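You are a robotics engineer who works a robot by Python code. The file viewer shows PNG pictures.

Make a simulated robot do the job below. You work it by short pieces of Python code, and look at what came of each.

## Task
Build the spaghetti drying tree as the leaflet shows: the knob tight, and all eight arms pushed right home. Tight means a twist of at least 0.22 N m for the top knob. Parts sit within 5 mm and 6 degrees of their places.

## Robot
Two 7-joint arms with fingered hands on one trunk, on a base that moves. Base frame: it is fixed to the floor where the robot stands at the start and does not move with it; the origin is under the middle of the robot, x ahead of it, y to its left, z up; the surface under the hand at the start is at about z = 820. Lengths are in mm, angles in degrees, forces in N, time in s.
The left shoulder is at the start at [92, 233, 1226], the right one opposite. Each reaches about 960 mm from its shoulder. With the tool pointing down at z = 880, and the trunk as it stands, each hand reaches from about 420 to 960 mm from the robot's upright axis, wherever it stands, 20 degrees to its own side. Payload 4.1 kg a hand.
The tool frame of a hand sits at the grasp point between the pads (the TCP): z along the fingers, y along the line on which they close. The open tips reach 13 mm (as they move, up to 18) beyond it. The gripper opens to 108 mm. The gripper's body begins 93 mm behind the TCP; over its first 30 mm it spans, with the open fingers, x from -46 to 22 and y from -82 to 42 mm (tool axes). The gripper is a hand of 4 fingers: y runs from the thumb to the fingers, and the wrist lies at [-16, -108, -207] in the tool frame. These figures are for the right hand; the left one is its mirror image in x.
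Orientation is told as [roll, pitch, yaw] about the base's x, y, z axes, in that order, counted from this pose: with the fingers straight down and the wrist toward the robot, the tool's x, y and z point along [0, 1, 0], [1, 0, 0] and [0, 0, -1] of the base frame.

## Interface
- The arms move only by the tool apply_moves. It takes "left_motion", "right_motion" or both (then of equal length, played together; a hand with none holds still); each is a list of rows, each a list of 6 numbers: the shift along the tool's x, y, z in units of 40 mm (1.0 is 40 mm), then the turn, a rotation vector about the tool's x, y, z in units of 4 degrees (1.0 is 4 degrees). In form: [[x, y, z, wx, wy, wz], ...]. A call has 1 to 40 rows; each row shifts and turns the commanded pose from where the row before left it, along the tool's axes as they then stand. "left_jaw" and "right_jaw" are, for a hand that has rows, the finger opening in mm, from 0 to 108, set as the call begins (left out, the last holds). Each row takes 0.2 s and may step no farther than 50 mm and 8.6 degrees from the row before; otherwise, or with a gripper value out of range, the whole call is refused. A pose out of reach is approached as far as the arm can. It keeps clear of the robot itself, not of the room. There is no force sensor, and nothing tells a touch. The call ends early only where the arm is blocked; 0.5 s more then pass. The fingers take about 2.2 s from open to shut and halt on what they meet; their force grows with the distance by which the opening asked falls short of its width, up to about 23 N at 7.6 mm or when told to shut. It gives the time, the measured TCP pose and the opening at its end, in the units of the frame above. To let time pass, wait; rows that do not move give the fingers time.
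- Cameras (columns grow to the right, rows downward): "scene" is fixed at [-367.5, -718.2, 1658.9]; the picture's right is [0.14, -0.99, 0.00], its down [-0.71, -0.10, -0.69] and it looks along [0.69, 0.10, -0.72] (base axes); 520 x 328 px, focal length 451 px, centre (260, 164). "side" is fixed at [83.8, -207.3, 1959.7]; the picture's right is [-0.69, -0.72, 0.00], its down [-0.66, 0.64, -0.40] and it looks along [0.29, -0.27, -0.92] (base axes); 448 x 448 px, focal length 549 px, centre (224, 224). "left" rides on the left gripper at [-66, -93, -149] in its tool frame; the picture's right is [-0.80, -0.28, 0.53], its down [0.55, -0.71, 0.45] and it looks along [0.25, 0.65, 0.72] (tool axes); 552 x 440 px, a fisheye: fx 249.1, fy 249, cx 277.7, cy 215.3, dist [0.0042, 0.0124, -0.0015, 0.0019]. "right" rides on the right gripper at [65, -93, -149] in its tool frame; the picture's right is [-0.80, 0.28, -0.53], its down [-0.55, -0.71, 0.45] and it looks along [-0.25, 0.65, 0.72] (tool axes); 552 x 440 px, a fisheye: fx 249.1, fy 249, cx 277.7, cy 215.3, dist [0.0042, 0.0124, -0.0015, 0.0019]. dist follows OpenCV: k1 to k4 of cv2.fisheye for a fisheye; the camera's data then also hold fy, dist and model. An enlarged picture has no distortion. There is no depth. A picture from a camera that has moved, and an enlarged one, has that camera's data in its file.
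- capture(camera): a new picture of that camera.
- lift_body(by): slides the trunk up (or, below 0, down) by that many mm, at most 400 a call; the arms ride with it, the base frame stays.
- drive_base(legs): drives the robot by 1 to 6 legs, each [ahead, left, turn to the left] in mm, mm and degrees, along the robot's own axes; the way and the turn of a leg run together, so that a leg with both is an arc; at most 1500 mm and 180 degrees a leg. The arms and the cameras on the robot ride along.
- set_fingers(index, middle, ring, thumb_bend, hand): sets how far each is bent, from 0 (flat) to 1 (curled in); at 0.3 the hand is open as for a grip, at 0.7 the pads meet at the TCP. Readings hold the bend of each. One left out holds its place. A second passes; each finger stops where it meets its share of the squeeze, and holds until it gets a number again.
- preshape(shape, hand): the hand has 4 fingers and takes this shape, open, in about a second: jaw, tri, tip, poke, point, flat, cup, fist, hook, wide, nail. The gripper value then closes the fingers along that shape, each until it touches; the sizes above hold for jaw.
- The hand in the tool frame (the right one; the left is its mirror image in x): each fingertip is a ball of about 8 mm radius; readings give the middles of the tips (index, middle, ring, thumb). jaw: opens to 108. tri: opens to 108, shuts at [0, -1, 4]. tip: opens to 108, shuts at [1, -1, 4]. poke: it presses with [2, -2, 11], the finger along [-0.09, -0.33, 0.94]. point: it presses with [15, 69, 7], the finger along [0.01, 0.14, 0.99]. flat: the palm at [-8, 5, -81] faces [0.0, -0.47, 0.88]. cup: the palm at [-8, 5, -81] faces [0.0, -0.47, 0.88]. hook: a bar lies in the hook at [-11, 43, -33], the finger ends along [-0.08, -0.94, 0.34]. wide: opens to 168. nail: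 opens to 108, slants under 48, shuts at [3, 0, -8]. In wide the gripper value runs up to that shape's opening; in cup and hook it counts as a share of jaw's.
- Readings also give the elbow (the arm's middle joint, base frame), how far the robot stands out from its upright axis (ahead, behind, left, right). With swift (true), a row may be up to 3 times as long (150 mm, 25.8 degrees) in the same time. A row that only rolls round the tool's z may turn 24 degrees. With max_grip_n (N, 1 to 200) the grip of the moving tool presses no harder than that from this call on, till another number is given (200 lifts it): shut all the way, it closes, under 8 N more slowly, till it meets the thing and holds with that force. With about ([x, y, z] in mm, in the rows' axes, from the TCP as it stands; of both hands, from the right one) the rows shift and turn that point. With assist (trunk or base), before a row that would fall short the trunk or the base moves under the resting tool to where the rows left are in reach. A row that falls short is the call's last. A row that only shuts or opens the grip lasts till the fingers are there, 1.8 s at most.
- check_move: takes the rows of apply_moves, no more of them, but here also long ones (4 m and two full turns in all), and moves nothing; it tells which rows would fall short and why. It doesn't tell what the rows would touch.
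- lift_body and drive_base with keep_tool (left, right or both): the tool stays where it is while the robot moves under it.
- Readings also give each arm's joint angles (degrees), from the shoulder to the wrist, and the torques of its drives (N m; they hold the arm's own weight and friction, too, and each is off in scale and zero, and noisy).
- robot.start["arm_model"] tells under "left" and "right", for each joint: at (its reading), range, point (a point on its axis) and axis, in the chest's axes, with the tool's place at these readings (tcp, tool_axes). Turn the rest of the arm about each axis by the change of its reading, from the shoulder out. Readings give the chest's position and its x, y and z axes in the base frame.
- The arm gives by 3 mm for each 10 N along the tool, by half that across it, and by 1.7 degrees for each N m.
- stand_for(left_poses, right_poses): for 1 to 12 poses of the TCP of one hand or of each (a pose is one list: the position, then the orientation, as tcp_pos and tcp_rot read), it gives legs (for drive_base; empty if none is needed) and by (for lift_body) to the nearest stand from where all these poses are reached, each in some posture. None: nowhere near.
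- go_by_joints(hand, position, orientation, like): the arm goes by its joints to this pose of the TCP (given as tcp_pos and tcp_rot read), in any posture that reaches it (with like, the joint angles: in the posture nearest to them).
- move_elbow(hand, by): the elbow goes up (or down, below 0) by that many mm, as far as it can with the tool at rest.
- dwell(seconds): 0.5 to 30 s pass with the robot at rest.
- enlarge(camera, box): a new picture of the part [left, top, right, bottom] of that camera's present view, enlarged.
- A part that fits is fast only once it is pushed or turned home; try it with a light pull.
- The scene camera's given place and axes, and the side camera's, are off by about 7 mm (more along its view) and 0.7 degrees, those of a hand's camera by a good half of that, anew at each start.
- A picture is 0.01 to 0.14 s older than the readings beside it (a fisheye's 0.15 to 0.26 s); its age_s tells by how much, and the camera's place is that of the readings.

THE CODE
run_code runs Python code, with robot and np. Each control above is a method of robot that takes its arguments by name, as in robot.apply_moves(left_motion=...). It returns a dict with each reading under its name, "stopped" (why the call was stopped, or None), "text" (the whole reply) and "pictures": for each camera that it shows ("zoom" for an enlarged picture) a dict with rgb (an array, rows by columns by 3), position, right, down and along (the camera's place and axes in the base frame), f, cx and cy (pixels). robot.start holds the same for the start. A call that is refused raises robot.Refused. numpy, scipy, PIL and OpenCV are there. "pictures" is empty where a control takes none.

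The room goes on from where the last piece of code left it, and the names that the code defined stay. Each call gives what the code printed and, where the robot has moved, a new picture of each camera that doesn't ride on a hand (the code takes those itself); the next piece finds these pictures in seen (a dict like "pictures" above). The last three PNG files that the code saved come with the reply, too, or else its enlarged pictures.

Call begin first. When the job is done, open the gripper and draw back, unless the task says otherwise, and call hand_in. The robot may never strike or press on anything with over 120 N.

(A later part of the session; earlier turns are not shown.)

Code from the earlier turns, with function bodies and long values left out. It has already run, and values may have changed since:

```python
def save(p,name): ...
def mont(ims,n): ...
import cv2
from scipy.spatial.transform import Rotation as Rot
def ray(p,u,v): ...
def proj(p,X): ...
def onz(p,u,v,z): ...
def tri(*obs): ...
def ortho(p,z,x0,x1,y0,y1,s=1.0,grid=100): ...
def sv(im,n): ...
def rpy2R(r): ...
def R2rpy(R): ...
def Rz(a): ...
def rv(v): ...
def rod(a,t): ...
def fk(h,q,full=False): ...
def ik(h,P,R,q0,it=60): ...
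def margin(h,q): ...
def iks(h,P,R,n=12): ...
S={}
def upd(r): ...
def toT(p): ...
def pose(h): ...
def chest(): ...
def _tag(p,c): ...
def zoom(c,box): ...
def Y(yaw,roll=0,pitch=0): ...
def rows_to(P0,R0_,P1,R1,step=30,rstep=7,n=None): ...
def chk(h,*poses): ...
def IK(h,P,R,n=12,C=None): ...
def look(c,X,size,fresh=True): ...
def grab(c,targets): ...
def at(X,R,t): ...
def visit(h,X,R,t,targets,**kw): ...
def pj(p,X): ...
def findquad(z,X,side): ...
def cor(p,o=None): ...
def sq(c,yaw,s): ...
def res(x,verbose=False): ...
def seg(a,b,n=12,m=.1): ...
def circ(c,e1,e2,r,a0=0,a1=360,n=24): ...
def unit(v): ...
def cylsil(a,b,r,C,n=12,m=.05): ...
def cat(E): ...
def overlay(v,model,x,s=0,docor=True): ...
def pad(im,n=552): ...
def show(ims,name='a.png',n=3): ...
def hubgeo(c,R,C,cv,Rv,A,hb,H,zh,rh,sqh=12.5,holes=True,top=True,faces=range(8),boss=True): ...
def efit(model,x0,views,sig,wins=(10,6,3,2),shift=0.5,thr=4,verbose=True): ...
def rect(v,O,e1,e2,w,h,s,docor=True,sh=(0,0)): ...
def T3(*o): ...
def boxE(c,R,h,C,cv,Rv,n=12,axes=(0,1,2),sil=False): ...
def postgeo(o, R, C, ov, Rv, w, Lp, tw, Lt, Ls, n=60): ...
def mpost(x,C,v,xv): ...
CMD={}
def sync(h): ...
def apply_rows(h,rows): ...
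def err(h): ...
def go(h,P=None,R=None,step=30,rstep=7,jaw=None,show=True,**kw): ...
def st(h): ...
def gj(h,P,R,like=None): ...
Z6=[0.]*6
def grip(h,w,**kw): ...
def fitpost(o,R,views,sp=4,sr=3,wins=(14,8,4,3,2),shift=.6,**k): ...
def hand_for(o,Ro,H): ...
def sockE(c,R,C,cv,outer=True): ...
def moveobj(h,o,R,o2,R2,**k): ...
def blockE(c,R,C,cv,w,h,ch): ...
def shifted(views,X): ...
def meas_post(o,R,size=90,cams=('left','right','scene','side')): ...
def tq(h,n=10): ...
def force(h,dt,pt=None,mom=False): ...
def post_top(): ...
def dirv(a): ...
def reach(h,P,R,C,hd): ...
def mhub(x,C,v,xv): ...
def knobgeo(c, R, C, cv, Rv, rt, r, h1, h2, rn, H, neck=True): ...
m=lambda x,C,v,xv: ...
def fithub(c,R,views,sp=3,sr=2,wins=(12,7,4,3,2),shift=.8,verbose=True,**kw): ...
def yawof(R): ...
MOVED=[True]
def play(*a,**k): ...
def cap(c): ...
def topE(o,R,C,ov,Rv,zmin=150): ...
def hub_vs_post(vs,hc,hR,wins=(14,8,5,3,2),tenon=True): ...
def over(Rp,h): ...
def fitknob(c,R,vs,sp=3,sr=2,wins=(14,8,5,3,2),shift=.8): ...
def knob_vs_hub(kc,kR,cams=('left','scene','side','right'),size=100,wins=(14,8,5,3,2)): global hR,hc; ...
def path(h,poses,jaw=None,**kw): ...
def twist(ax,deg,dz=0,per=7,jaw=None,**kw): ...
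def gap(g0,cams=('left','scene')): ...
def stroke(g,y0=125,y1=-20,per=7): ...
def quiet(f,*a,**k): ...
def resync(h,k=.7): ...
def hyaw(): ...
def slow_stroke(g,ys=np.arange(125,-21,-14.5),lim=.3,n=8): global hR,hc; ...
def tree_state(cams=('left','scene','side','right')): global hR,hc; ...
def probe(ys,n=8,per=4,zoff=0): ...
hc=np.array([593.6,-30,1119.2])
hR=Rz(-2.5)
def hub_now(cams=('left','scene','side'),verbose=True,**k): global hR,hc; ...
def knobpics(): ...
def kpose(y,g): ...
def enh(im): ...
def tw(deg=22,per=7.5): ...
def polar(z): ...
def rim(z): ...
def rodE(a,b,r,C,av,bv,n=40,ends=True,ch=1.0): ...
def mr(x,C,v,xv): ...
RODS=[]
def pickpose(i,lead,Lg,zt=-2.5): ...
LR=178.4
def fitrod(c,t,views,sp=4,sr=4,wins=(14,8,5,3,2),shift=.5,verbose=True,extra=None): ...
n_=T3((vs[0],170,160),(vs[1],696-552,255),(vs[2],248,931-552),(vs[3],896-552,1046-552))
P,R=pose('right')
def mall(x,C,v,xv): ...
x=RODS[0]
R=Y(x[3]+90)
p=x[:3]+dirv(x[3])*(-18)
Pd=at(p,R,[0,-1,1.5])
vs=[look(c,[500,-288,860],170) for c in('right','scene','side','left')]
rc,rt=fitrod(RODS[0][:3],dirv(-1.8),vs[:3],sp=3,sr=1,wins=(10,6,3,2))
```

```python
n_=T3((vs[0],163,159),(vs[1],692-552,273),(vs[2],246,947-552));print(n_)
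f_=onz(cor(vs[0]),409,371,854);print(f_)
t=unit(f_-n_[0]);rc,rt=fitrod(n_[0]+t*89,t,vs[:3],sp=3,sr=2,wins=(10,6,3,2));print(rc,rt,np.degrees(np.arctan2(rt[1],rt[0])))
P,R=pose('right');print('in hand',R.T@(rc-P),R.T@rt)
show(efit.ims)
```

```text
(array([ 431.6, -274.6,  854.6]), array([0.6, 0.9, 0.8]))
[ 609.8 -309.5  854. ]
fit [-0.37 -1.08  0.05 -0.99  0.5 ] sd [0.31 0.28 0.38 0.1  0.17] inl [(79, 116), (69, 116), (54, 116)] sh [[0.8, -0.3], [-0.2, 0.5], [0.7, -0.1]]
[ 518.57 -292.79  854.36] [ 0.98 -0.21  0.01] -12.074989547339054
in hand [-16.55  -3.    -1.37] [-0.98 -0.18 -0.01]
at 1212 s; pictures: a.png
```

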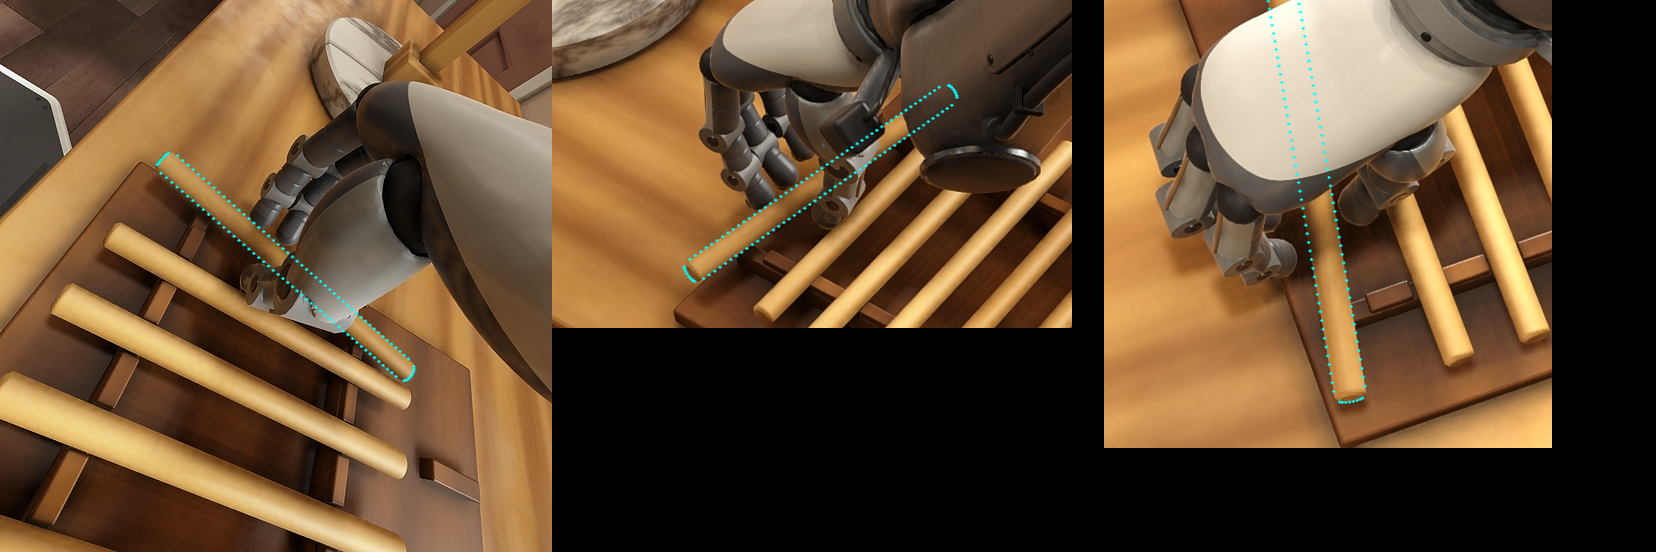

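```python
R=Y(80);p=rc-rt*16;go('right',at(p,R,[0,-1,1.2]),R,step=2,rstep=3)
grip('right',0,max_grip_n=6);play('right',[Z6]*4);print(S['right_fingertips'],S['right_grip_width'])
go('right',CMD['right'][0]+[0,0,8],step=4);print(S['right_fingertips'],S['right_grip_width'])
def rod_in_hand(guess,cams=('right','scene','side'),wins=(16,10,6,3,2),size=170,**k):
    P,R=pose('right');c=P+R@guess[0];t=R@guess[1]
    vs=[look(cm,c,size) for cm in cams];P,R=pose('right')
    c,t=fitrod(c,t,vs,wins=wins,**k);H=(R.T@(c-P),R.T@t)
    p0=H[0]-H[1]*H[0][0]/H[1][0]
    print('>> t',S['time_s'],'rod in hand: centre x',H[0][0].round(1),'y,z at x=0',p0[1:].round(1),'slope',(H[1]/H[1][0])[1:].round(3),efit.q,S['right_bend']);return H
H=(np.array([-16,-2,1.]),np.array([-1.,0,0]))
for i in range(3):
    H=rod_in_hand(H,verbose=False);upd(robot.dwell(seconds=6))
show(efit.ims)
```

```text
right P [ 503.3 -287.9  857.4] rpy [ 0.3  0.2 80. ] err [ 0.2   0.54  1.93 -0.14  0.33 -0.  ] w 18.3 q [  59.   54. -117.  103.    9.   -3.   45.] elb [ 399. -616. 1306.]
right w 4.7 [[9.1, 10.8, 4.8], [-9.8, 11.4, 3.4], [-28.2, 9.6, 0.8], [-0.4, -13.2, 3.1]] [0.67, 0.68, 0.69, 0.68]
[[9.1, 10.8, 4.8], [-9.8, 11.4, 3.4], [-28.4, 9.2, -0.1], [-0.4, -13.2, 3.1]] 5.1
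right P [ 501.7 -288.9  863. ] rpy [ 0.3  0.1 80. ] err [-1.35 -0.42 -0.47 -0.05  0.31 -0.  ] w 7.3 q [  60.   55. -117.  104.    9.   -3.   45.] elb [ 401. -617. 1312.]
[[9.1, 10.8, 4.8], [-9.8, 11.4, 3.4], [-28.4, 9.2, -0.1], [0.1, -12.0, 3.8]] 7.3
>> t 1217.6 rod in hand: centre x -16.8 y,z at x=0 [-0.4  0.5] slope [0.07 0.  ] [(63, 116), (49, 116), (45, 116)] [0.67, 0.67, 0.69, 0.67]
>> t 1223.6 rod in hand: centre x -16.5 y,z at x=0 [-0.3  1.2] slope [0.07 0.01] [(72, 116), (50, 116), (49, 116)] [0.66, 0.67, 0.69, 0.68]
>> t 1229.6 rod in hand: centre x -16.6 y,z at x=0 [-0.5  1.1] slope [0.07 0.  ] [(72, 116), (46, 116), (47, 116)] [0.66, 0.67, 0.69, 0.68]
at 1236 s; pictures: scene, side, a.png
```

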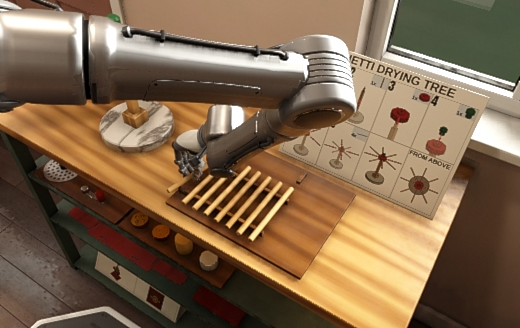

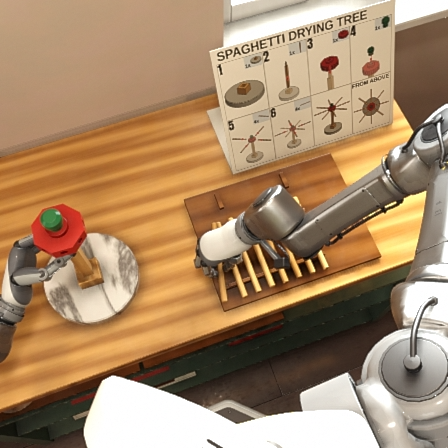

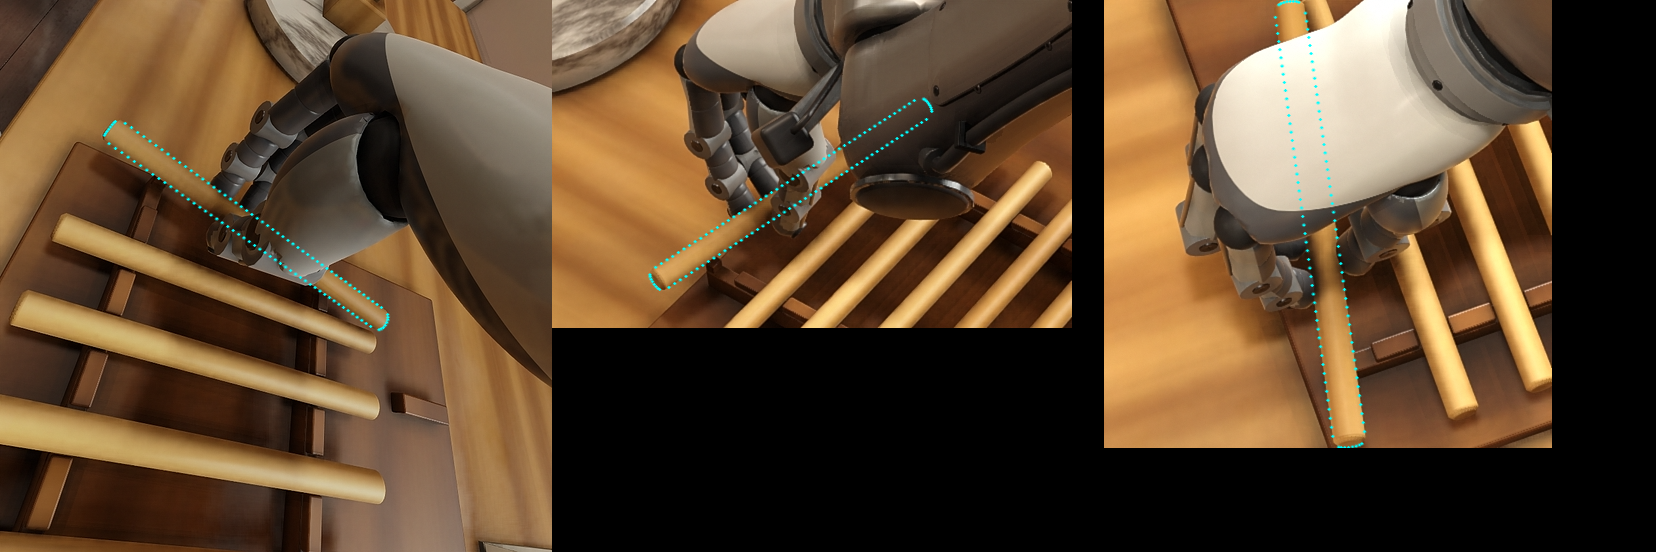

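```python
H=rod_in_hand(H,verbose=False)
def hole(k): Q=hR@Rz(45*k);return hc+Q@[42,0,-13],Q[:,0]
def tipH(H,lead):
    t=H[1]*np.sign(H[1][0])*lead;return H[0]+t*LR/2,t
def align(a,b):
    v=np.cross(a,b);s=np.linalg.norm(v);return np.eye(3) if s<1e-9 else rod(v/s,np.arctan2(s,a@b))
def inspose(k,lead,H,d):
    c,n=hole(k);p,t=tipH(H,lead);a=np.degrees(np.arctan2(n[1],n[0]));R=Y(a+90*lead);R=align(R@t,-n)@R
    return c+n*d-R@p,R
go('right',CMD['right'][0]+[0,0,60],step=12)
hub_now()
Pi,Ri=inspose(6,1,H,15);print(Pi,R2rpy(Ri))
print(chk('right',([560,-290,1090],Y(40)),(Pi+[0,-30,0],Ri),(Pi+[0,45,0],Ri))[:250])
go('right',[560,-290,1090],Y(40),step=20,rstep=5);go('right',Pi+[0,-30,0],Ri,step=20,rstep=5);resync('right')
go('right',Pi,Ri,step=10)
c,n=hole(6)
vs=[look(cm,c+n*20,140) for cm in('right','scene','side','left')];show(vs,n=2)
```

```text
>> t 1235.6 rod in hand: centre x -15.8 y,z at x=0 [-0.9  0.2] slope [0.07 0.  ] [(65, 116), (45, 116), (47, 116)] [0.66, 0.67, 0.69, 0.68]
right P [ 502.5 -288.6  924.2] rpy [ 0.2  0.1 80. ] err [-0.61 -0.12  0.73 -0.06  0.21 -0.  ] w 6.7 q [  68.   59. -121.  113.   11.   -5.   47.] elb [ 404. -624. 1369.]
fit [-1.19 -0.65 -0.51  0.26 -0.11  0.01] sd [0.59 0.58 0.41 0.14 0.1  0.11] inl [(95, 104), (4, 180), (157, 164)] sh [[-0.2, -0.2], [1.0, 0.1], [1.3, -0.6]]
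>> hub [ 588.83  -29.51 1117.29] [ 0.37 -0.26 -3.96]
[ 580.78 -159.47 1103.69] [ 0.61 -0.04 -0.19]
every row is in reach
right fingertips at the last pose, as now bent (base frame): [[506.0, -324.0, 1099.0], [499.0, -341.0, 1100.0], [489.0, -357.0, 1104.0], [480.0, -323.0, 1100.0]]
right P [ 560.2 -290.7 1089.3] rpy [ 0.   0.1 39.7] err [ 0.21 -0.75 -0.7  -0.06  0.08 -0.3 ] w 5.7 q [  78.   71. -109.  134.   24.  -38.   74.] elb [ 373. -657. 1448.]
right P [ 581.2 -190.6 1104. ] rpy [ 0.6 -0.4 -0.3] err [ 0.4  -1.13  0.31 -0.01 -0.36 -0.11] w 5.7 q [ 80.  47. -99. 133.  33. -82. 115.] elb [ 472. -535. 1405.]
right P [ 579.4 -159.4 1104.6] rpy [ 0.8  0.2 -0.3] err [-1.38  0.06  0.91  0.19  0.24 -0.11] w 5.7 q [ 80.  42. -98. 131.  35. -84. 116.] elb [ 487. -509. 1399.]
at 1245 s; pictures: scene, side, a.png
```

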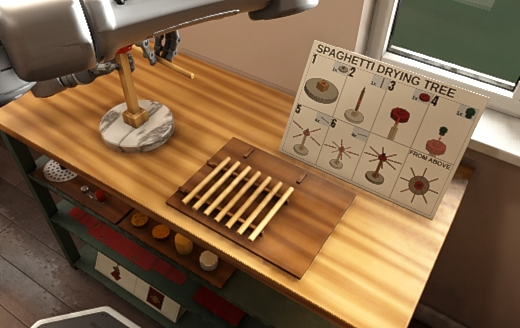

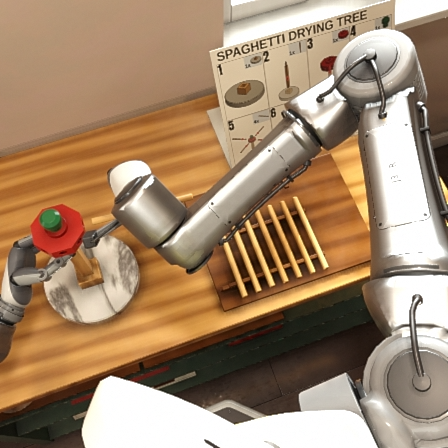

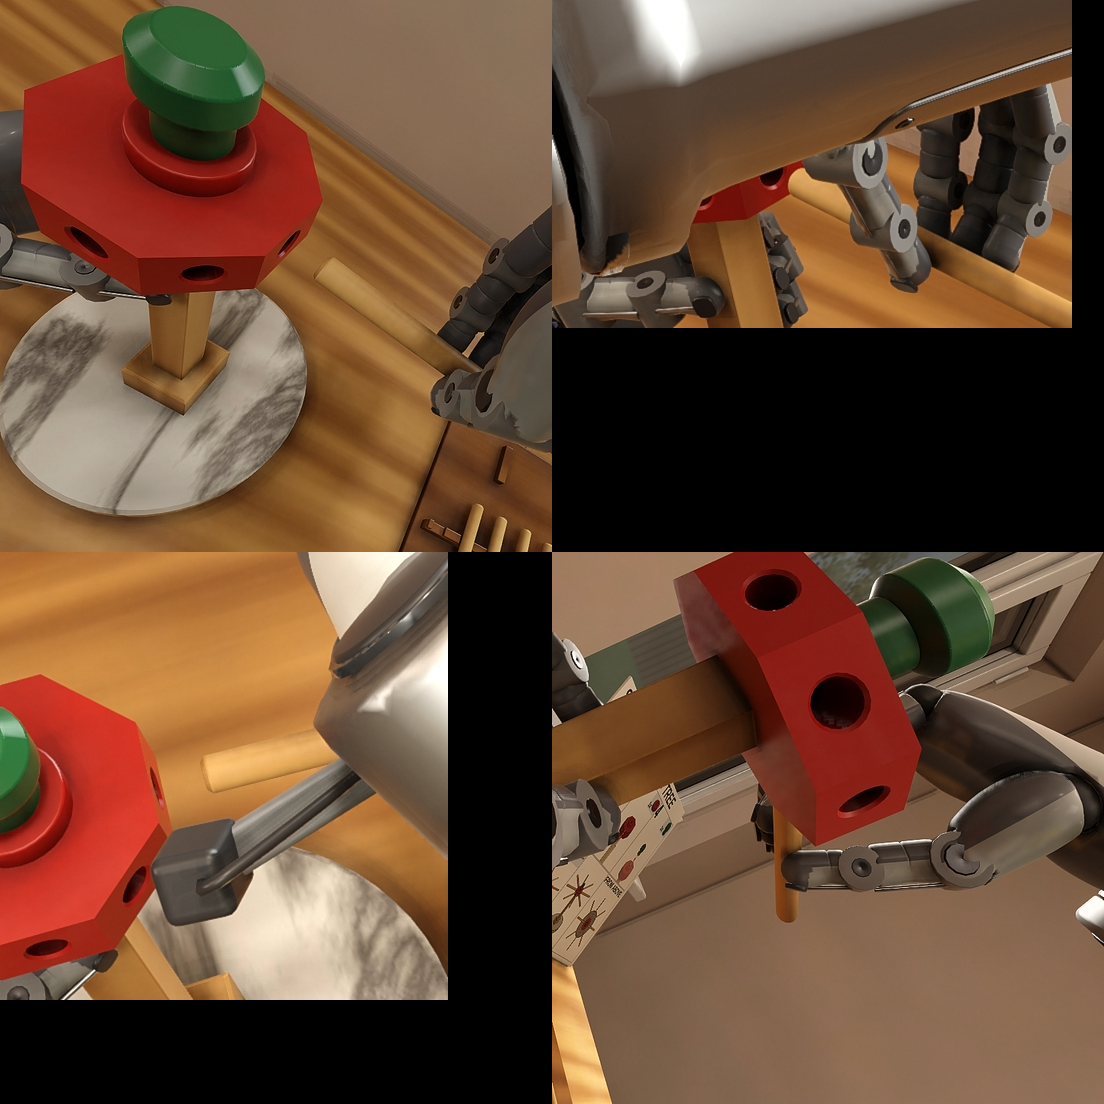

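```python
hc=np.array([590.,-29.,1119.]);hR=Rz(-3.9)
def meas_rel(k,lead,H,cams=('right','side','scene','left'),verbose=True,wins=(12,8,5,3,2)):
    global hc,hR
    c,n=hole(k);MOVED[0]=True;cap('right');P,R=pose('right');rc0=P+R@H[0];rt0=R@H[1]
    vs=[look(cm,hc-[0,0,10]+n*25,125) for cm in cams];tails=[look(cm,rc0+n*35,150,False) for cm in cams]
    h2,R2=fithub(hc,hR,vs,sp=[1.5,1.5,.3],sr=[.5,.5,1],shift=1.5,boss=False,verbose=False);q=efit.q;ims0=efit.ims
    good=[i for i in range(len(cams)) if q[i][0]>=25]
    hc,hR=h2,R2;v2=shifted(vs,hc);allv=[]
    for i in good:
        dx=(v2[i]['cx']-vs[i]['cx'])/vs[i]['f'];dy=(v2[i]['cy']-vs[i]['cy'])/vs[i]['f'];t=dict(tails[i]);t['cx']+=dx*t['f'];t['cy']+=dy*t['f'];allv+=[v2[i],t]
    rc,rt=fitrod(rc0,rt0,allv,sp=1.5,sr=1.5,wins=wins,shift=.3,verbose=False)
    c,n=hole(k);rt=rt*np.sign(rt@n);tip=rc-rt*LR/2;Q=hR@Rz(45*k);rel=Q.T@(tip-c);ang=np.degrees((Q.T@rt)[1:])
    H2=(R.T@(rc-P),R.T@rt*np.sign((R.T@rt)@H[1]));p0=H2[0]-H2[1]*H2[0][0]/H2[1][0]
    print('>> hub',hc.round(1),Rot.from_matrix(hR).as_euler('xyz',degrees=True).round(1),[x[0] for x in q],'| tip out,side,up',rel.round(2),'ang',ang.round(2),'sd',efit.sd.round(2),[x[0] for x in efit.q],'inhand',H2[0][0].round(1),p0[1:].round(1))
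    meas_rel.ims=efit.ims;meas_rel.ims0=ims0
    return tip,rt,H2,rel,ang
tip,rt,H,rel,ang=meas_rel(6,1,H);show(meas_rel.ims,n=3)
```

```text
>> hub [ 590.4  -29.1 1118.5] [ 0.  -0.4 -3.9] [135, 137, 34, 81] | tip out,side,up [16.19 -0.64  0.94] ang [-0.39 -2.41] sd [0.13 0.16 0.16 0.05 0.05] [34, 66, 21, 22, 31, 88, 68, 68] inhand -16.2 [0.9 1.3]
at 1246 s; pictures: scene, side, a.png
```

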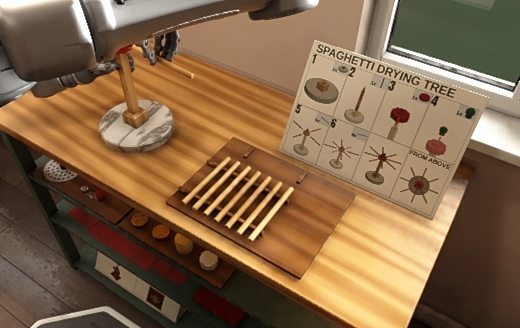

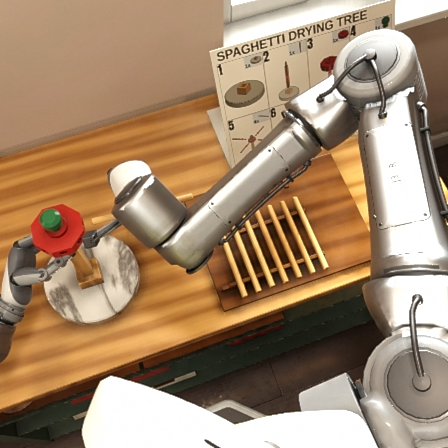

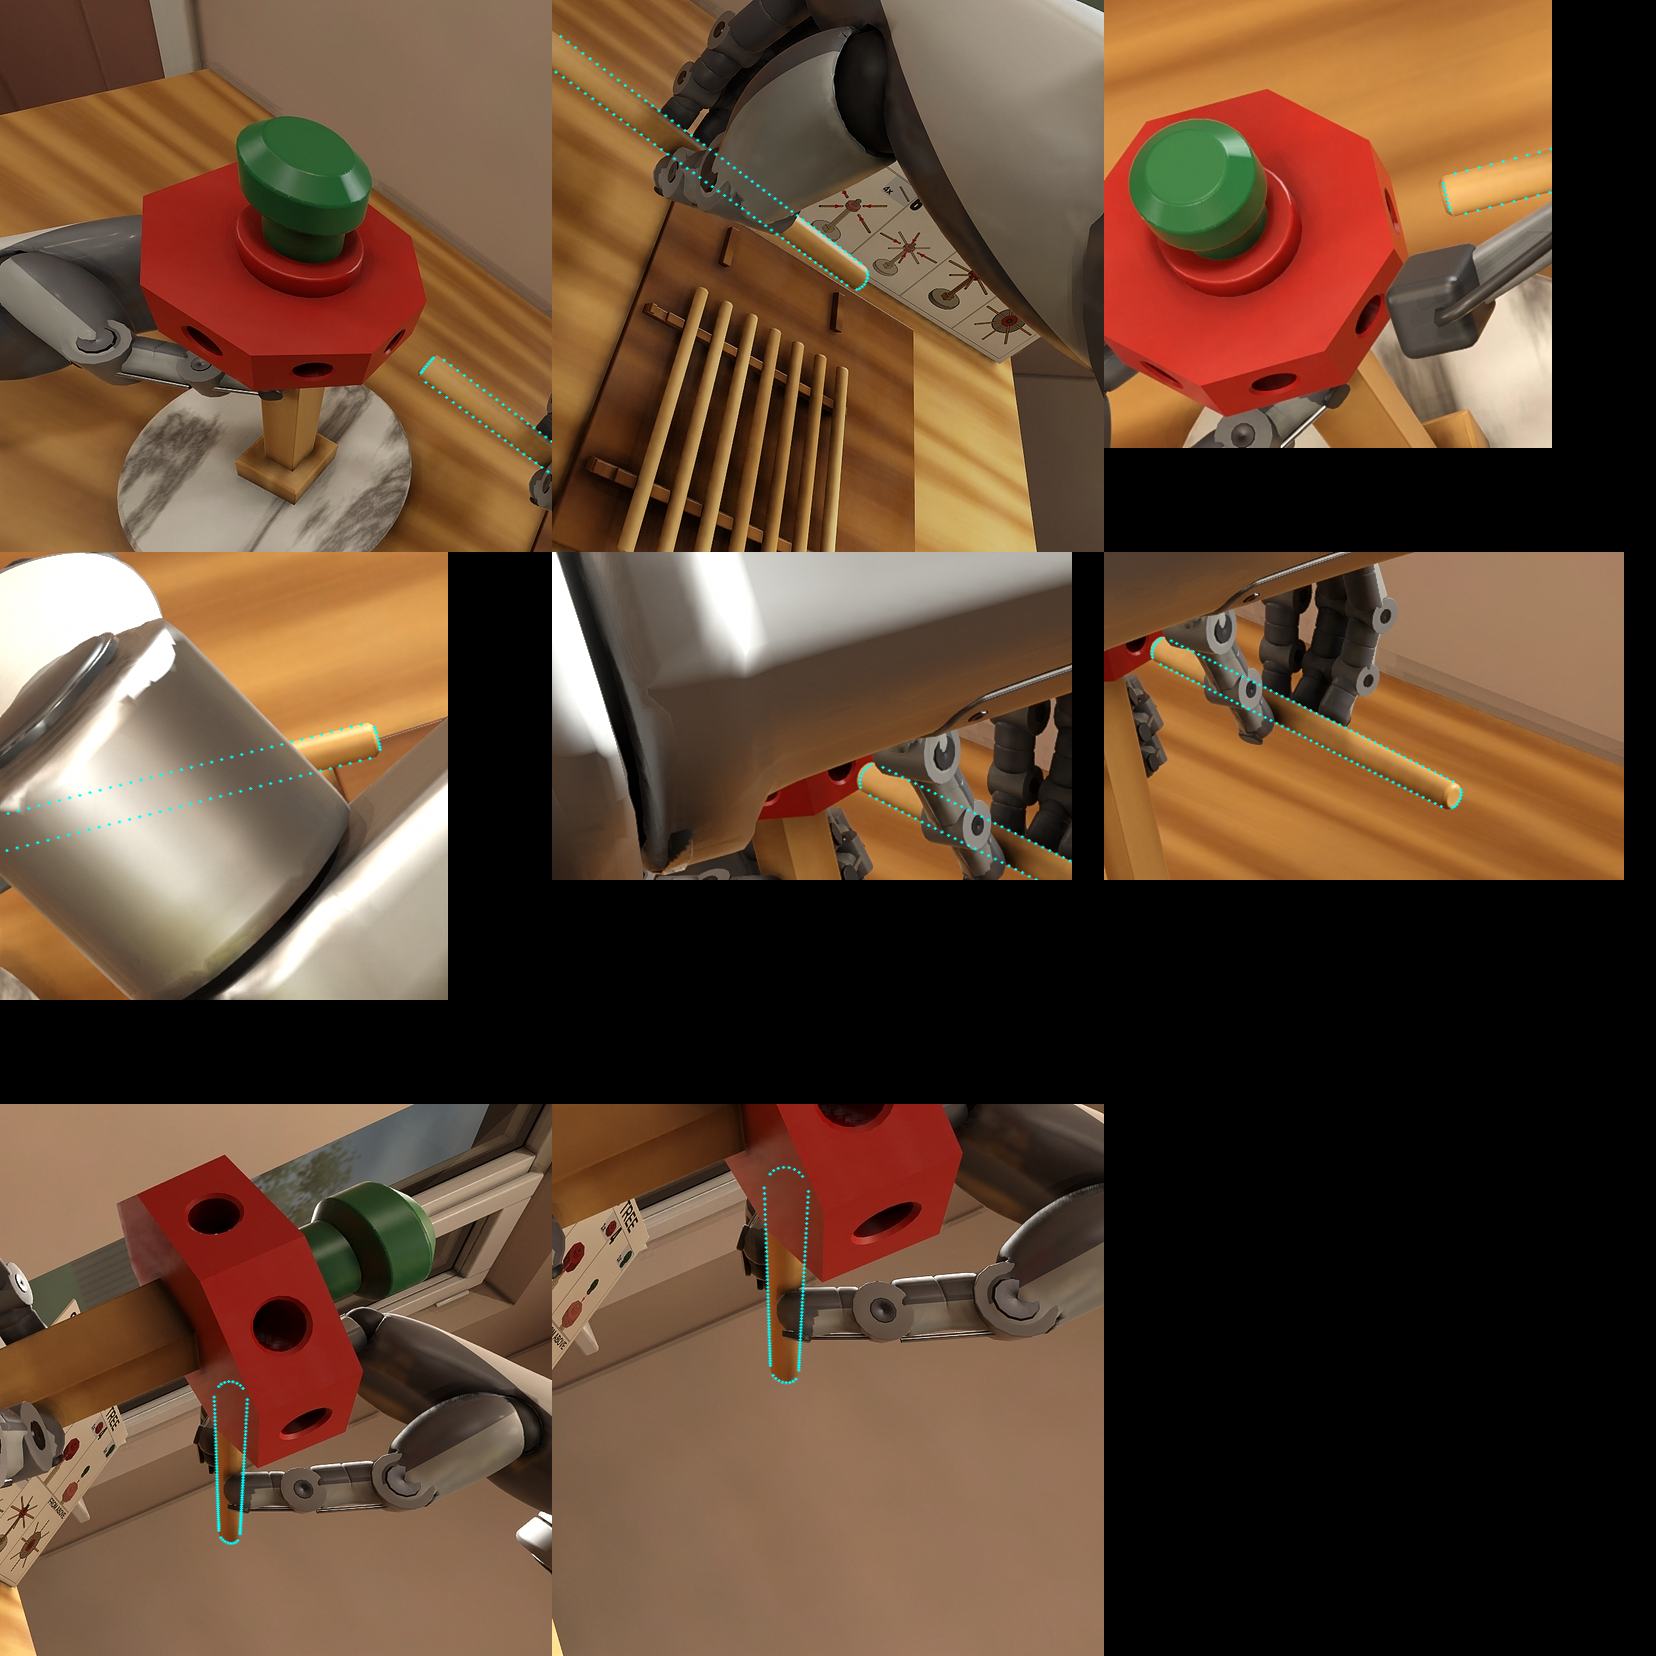

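```python
def correct(k,tip,rt,d,step=4):
    c,n=hole(k);D=align(rt,n);P,R=CMD['right'];go('right',c+n*d+D@(P-tip),D@R,step=step,rstep=2,show=False)
correct(6,tip,rt,4)
tip,rt,H,rel,ang=meas_rel(6,1,H,wins=(8,5,3,2))
correct(6,tip,rt,2)
T0=tq('right',4)[0];P0=CMD['right'][0].copy();c,n=hole(6)
for d in(2,5,8,12,16,20):
    go('right',P0-n*(2+d),step=2,show=False);F=force('right',tq('right',3)[0]-T0);print(d,'push',round(F[:3]@n,1),F[:3].round(1),S['right_bend'])
    if np.linalg.norm(F[:3])>4.5: break
tip,rt,H,rel,ang=meas_rel(6,1,H,wins=(12,8,5,3,2));show(meas_rel.ims[:6],n=3)
```

```text
>> hub [ 590.2  -29.6 1118. ] [-0.2 -0.4 -4. ] [127, 99, 65, 70] | tip out,side,up [ 2.28  0.81 -0.66] ang [ 0.3  -0.14] sd [0.14 0.15 0.15 0.05 0.05] [44, 63, 20, 28, 48, 94, 56, 54] inhand -16.5 [-0.7  1.6]
2 push 0.0 [ 0.3 -0.1 -0.5] [0.67, 0.68, 0.7, 0.68]
5 push -0.0 [ 0.6 -0.  -0.5] [0.67, 0.68, 0.7, 0.68]
8 push 0.0 [ 0.3 -0.1 -0.4] [0.67, 0.68, 0.7, 0.68]
12 push -0.1 [ 0.1  0.1 -0.2] [0.67, 0.68, 0.7, 0.68]
16 push 0.1 [ 0.3 -0.2 -0.2] [0.67, 0.68, 0.7, 0.68]
20 push -0.0 [ 0.5 -0.  -0.4] [0.67, 0.68, 0.7, 0.68]
>> hub [ 591.1  -28.  1117.9] [-0.1 -0.3 -4.4] [122, 76, 76, 79] | tip out,side,up [-18.32  -3.52   4.86] ang [ 0.74 -1.27] sd [0.14 0.26 0.16 0.07 0.08] [30, 64, 0, 26, 44, 75, 35, 33] inhand -16.3 [-0.8 -0.1]
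at 1266 s; pictures: scene, side, a.png
```

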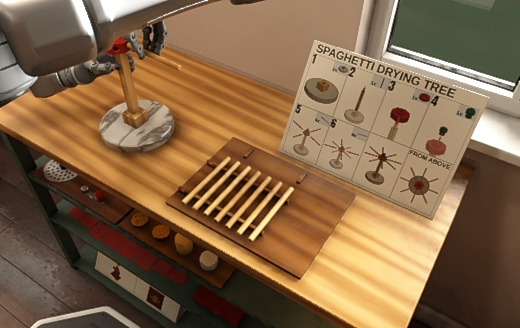

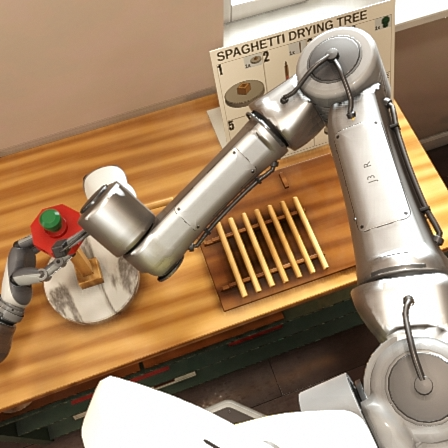

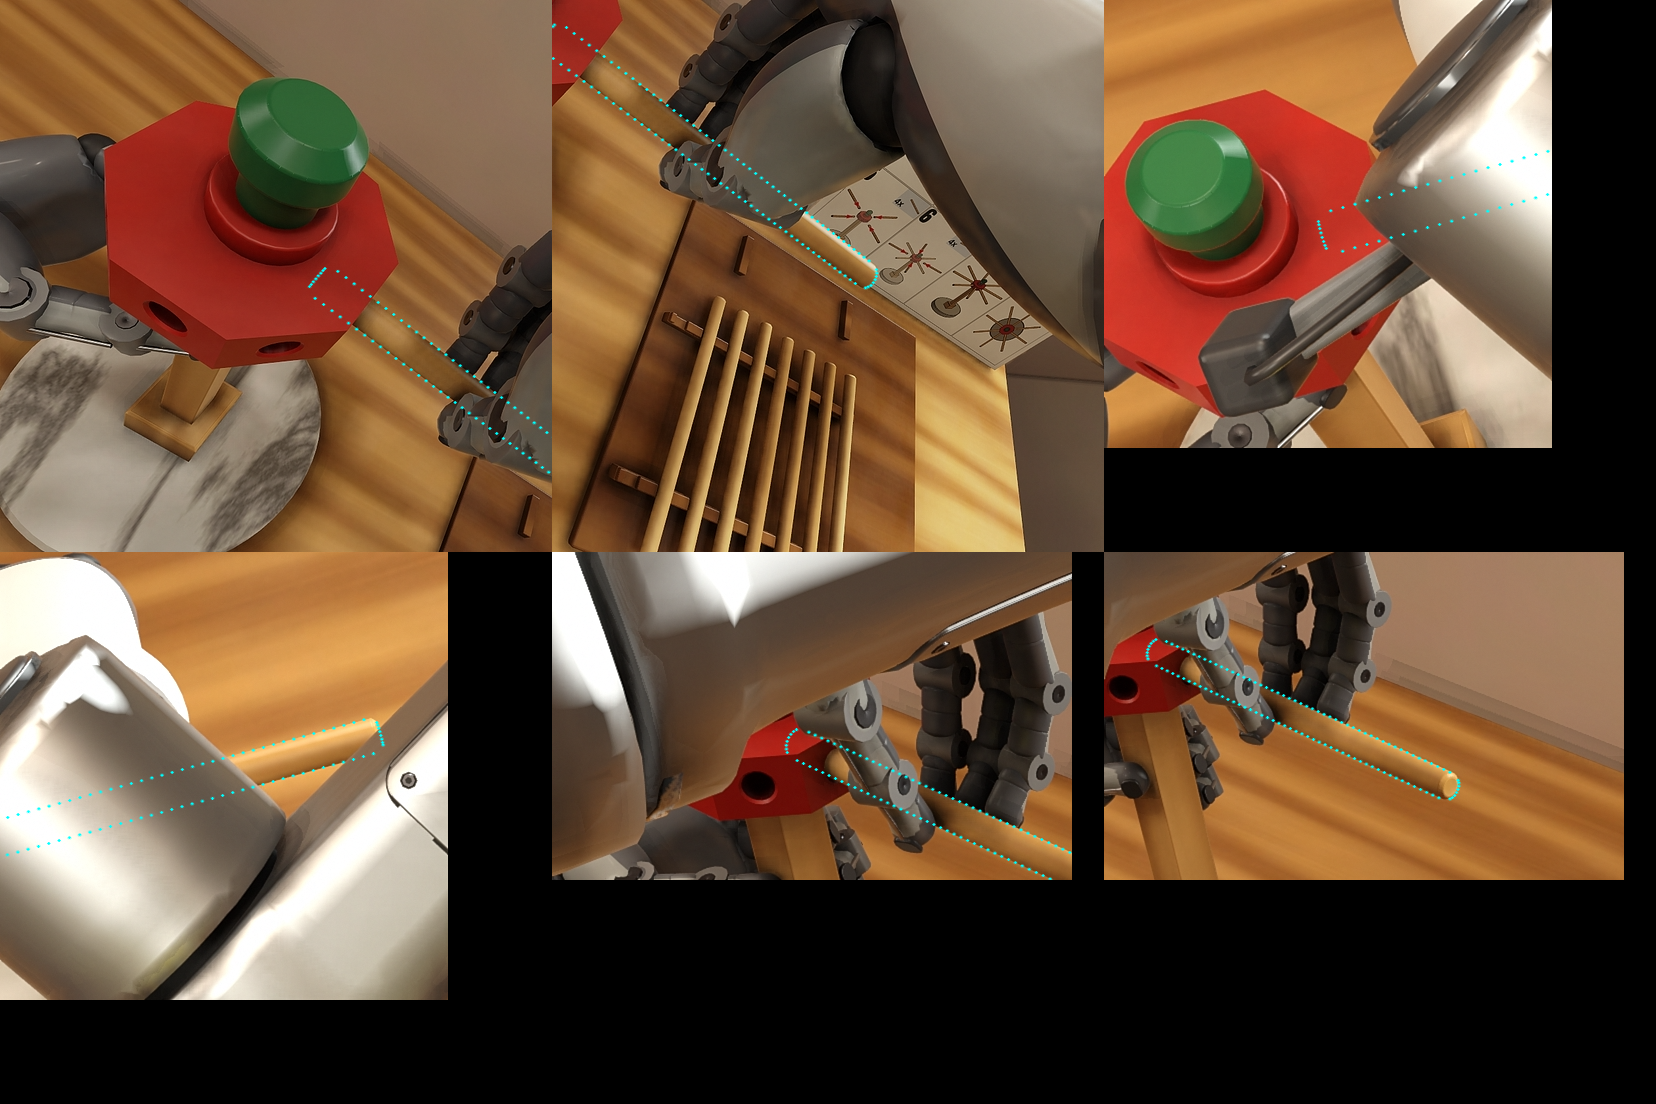

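```python
def depth(k,d0,cams=('right','side','scene','left'),wins=(12,8,5,3,2),sd0=4):
    global hc,hR
    c,n=hole(k);MOVED[0]=True
    vs=[look(cm,hc-[0,0,10]+n*15,125) for cm in cams];tails=[look(cm,c+n*(LR-d0-35),110,False) for cm in cams]
    hc,hR=fithub(hc,hR,vs,sp=[2,2,.3],sr=[.5,.5,1],shift=1.5,boss=False,verbose=False);q=efit.q
    v2=shifted(vs,hc);allv=[]
    for i in range(len(cams)):
        if q[i][0]<25 and cams[i] in('left','right'): continue
        t=dict(tails[i])
        if q[i][0]>=25: t['cx']+=(v2[i]['cx']-vs[i]['cx'])/vs[i]['f']*t['f'];t['cy']+=(v2[i]['cy']-vs[i]['cy'])/vs[i]['f']*t['f'];allv.append(v2[i])
        allv.append(t)
    c,n=hole(k);Q=hR@Rz(45*k)
    def f(x): t=unit(Q@[1,np.radians(x[1]),np.radians(x[2])]);return c+t*3,c+t*(LR-x[0])
    def m(x,C,v,xv):
        E=rodE(*f(x),5.95,C,*f(xv),n=40);return E[:2]+E[3:]*3
    x=efit(m,[d0,0,0],allv,[sd0,1.5,1.5],wins=wins,shift=.4,verbose=False)
    print('>> arm',k,'depth',x[0].round(2),'+-',efit.sd[0].round(2),'ang',x[1:].round(2),'hub',hc.round(1),round(yawof(hR),1),[a[0] for a in q],[a[0] for a in efit.q]);return x[0]
for d in(22,24,26,28,30,32,34):
    go('right',P0-n*(2+d),step=2,show=False);F=force('right',tq('right',3)[0]-T0);print(d,'push',round(F[:3]@n,1),F[:3].round(1),S['right_bend'])
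    if np.linalg.norm(F[:3])>4.5: break
dd=depth(6,d-3);show(efit.ims[:6],n=3)
```

```text
22 push 0.1 [ 0.4 -0.2 -0.6] [0.67, 0.68, 0.7, 0.68]
24 push 0.0 [ 0.4 -0.1 -0.6] [0.67, 0.68, 0.7, 0.68]
26 push 0.3 [ 0.4 -0.3 -0.6] [0.67, 0.68, 0.7, 0.68]
28 push 2.3 [ 0.3 -2.4 -0.5] [0.67, 0.68, 0.7, 0.67]
30 push 4.0 [ 0.7 -4.1 -0.4] [0.67, 0.68, 0.7, 0.67]
32 push 5.1 [ 1.  -5.2 -0.6] [0.67, 0.68, 0.7, 0.67]
>> arm 6 depth 23.28 +- 0.34 ang [-1.63 -0.29] hub [ 590.1  -23.4 1117.6] -4.0 [115, 100, 71, 84] [27, 51, 0, 23, 44, 88, 65, 67]
at 1280 s; pictures: scene, side, a.png
```

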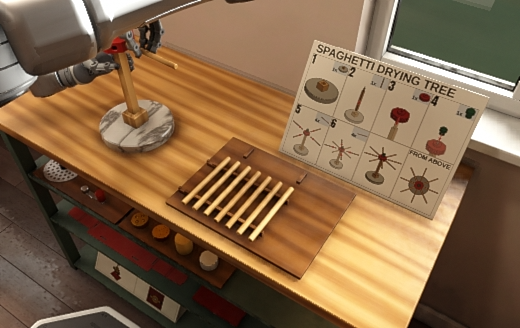

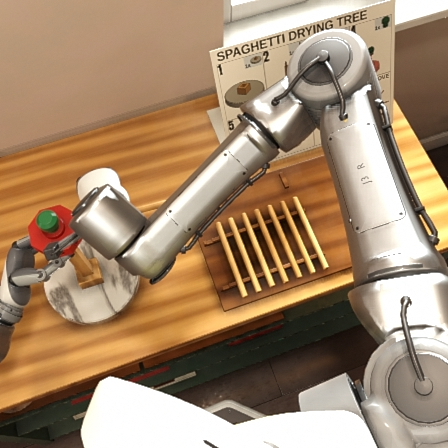

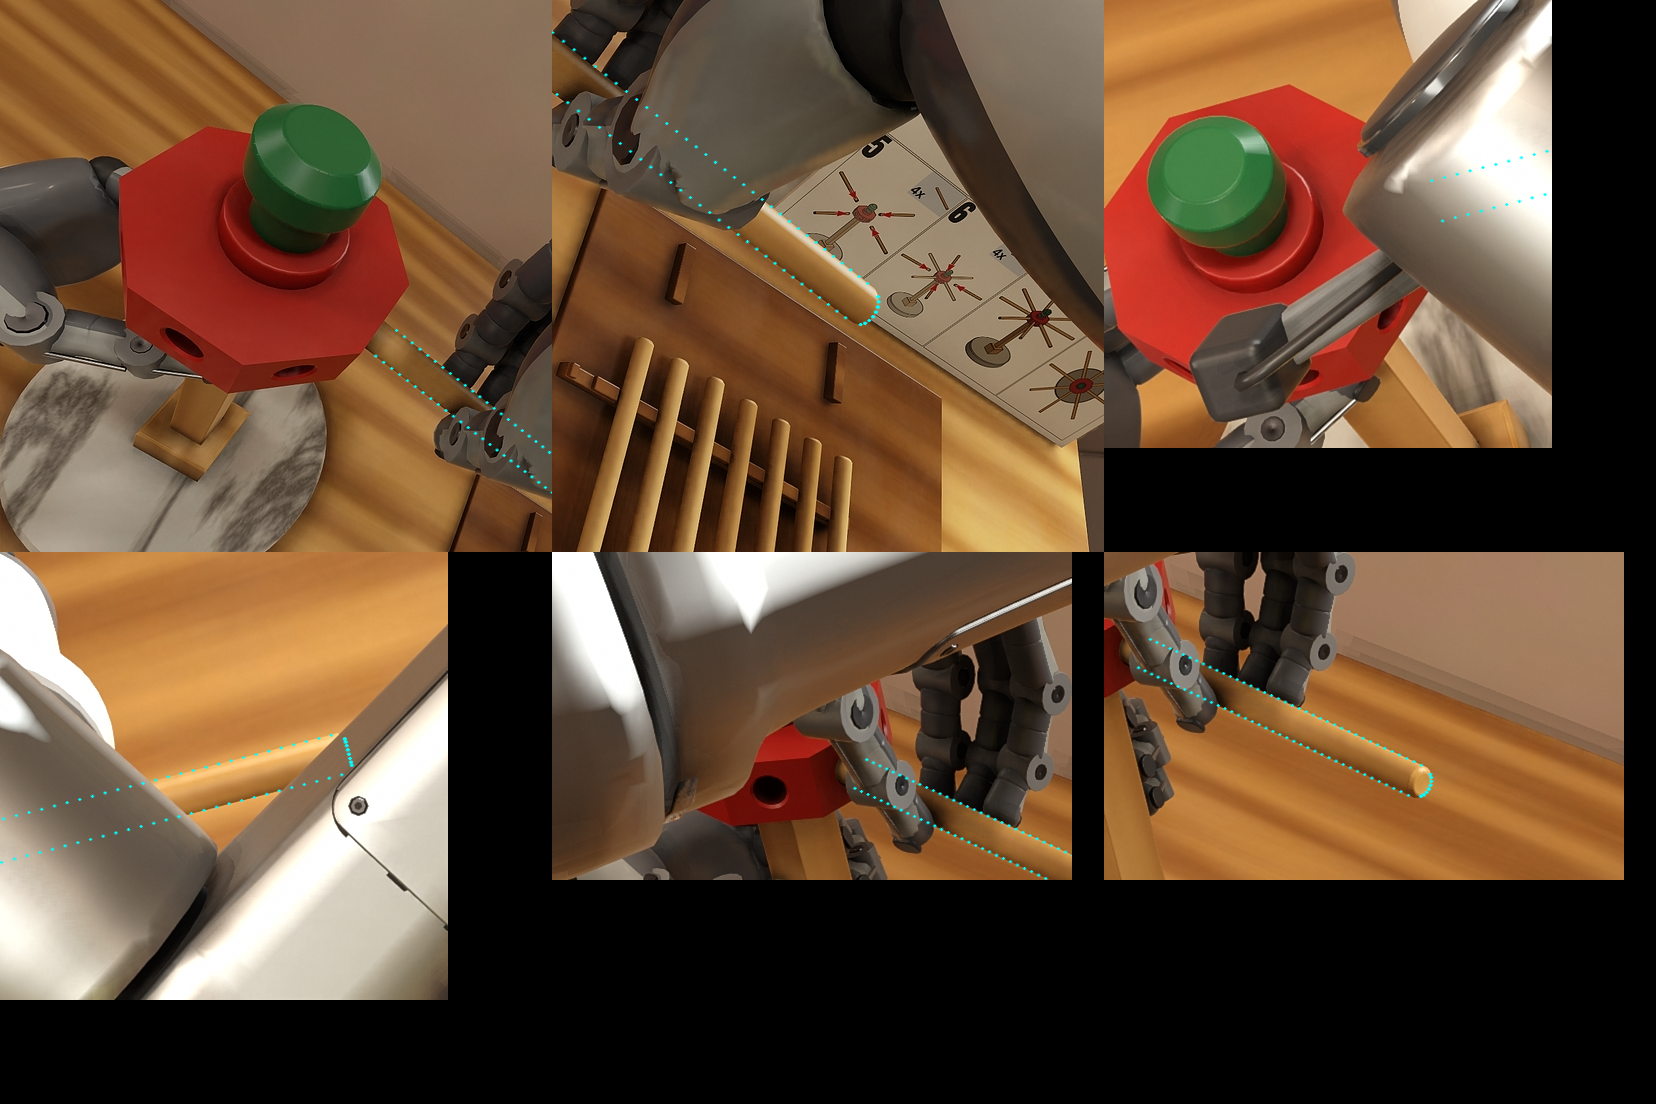

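```python
for d in(28,26,24,22,20,18):
    go('right',P0-n*(2+d),step=2,show=False);F=force('right',tq('right',3)[0]-T0);print(d,'push',round(F[:3]@n,1),F[:3].round(1),S['right_bend'])
    if F[:3]@n<-3: break
dd=depth(6,21,wins=(16,10,5,3,2));show(efit.ims[:6],n=3)
```

```text
28 push 1.7 [ 0.3 -1.7 -0.6] [0.66, 0.68, 0.7, 0.68]
26 push 0.2 [ 0.6 -0.3 -0.8] [0.66, 0.68, 0.7, 0.68]
24 push -0.3 [ 0.1  0.3 -0.2] [0.66, 0.68, 0.7, 0.67]
22 push 0.1 [ 0.1 -0.1 -0.6] [0.66, 0.68, 0.7, 0.68]
20 push -0.0 [ 0.3  0.  -0.7] [0.66, 0.68, 0.7, 0.67]
18 push -0.0 [ 0.4 -0.  -0.9] [0.66, 0.68, 0.7, 0.67]
>> arm 6 depth 15.91 +- 0.27 ang [-0.89  0.72] hub [ 591.3  -27.3 1117.3] -3.8 [135, 45, 62, 102] [24, 56, 1, 24, 34, 83, 58, 66]
at 1295 s; pictures: scene, side, a.png
```

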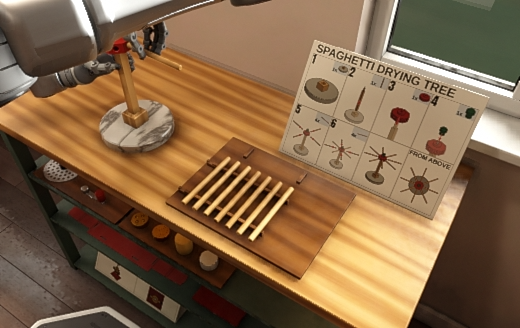

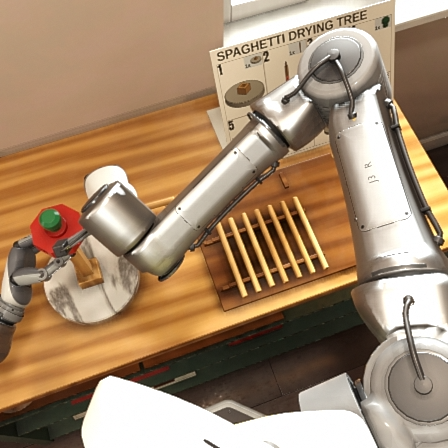

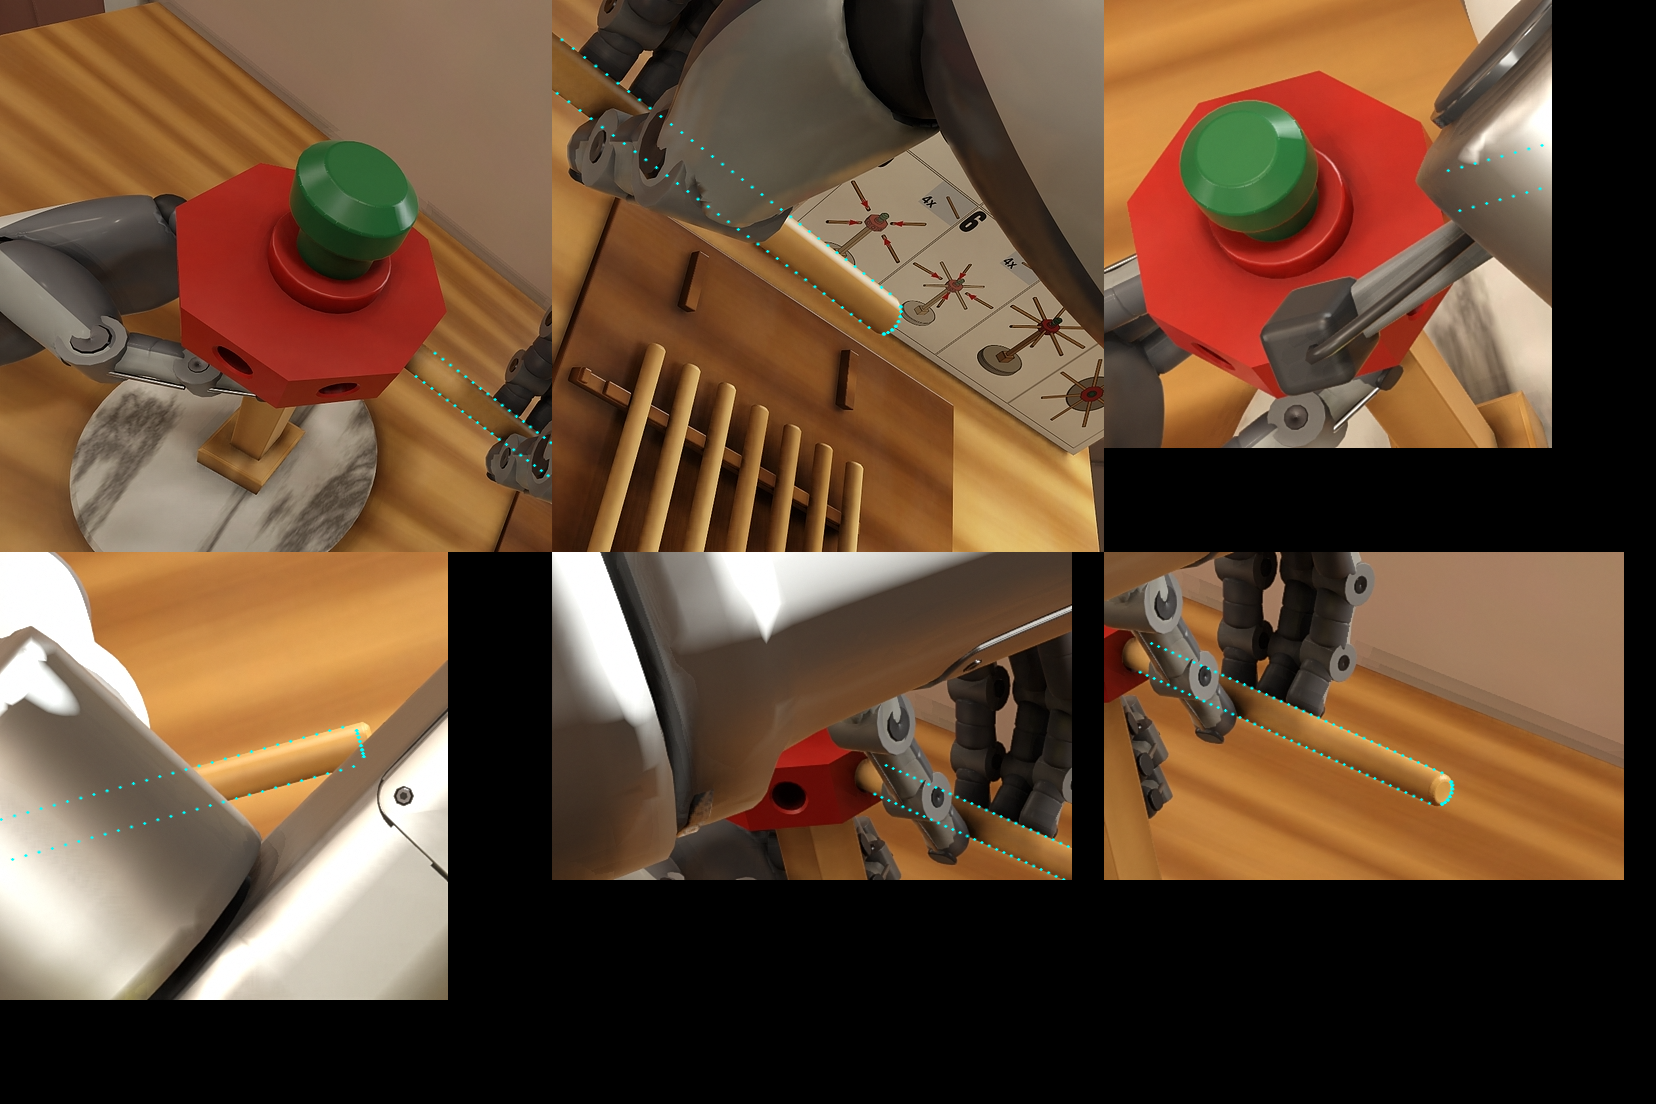

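```python
c3,n3=hole(3)
zs=[look('left',c3,20) for i in range(10)];z=dict(zs[0]);z['rgb']=np.mean([q['rgb'] for q in zs],0)
v=dict(z,rgb=z['rgb'].astype(np.uint8));h2,R2=fithub(hc,hR,[v],sp=.01,sr=.01,shift=3,boss=False,wins=(25,14,8,4,2));z2=shifted([z],hc)[0]
cz=cor(z2);u=pj(cz,c3)[0];im=(np.clip(z['rgb']/255,0,1)**.45*255*1.3).clip(0,255).astype(np.uint8)
im=cv2.resize(cv2.getRectSubPix(im,(184,184),tuple(map(float,u))),None,fx=3,fy=3,interpolation=cv2.INTER_CUBIC);im2=im.copy()
Q=hR@Rz(135)
for dpt,col in((0,(0,255,255)),(12,(0,255,0)),(24,(255,255,0)),(30,(255,255,255))):
    for p in (pj(cz,circ(c3-n3*dpt,Q[:,1],Q[:,2],6.15,n=40)[0])-u)*3+275.5: cv2.circle(im2,tuple(np.int32(p)),1,col,-1)
show([im,im2]);print(np.degrees(np.arccos(unit(cz['position']-c3)@n3)))
```

```text
fit [-0.  0.  0.  0.  0.  0.] sd [0.01 0.01 0.01 0.01 0.01 0.01] inl [(62, 120)] sh [[1.5, 1.9]]
23.975710191522104
at 1295 s; pictures: a.png
```

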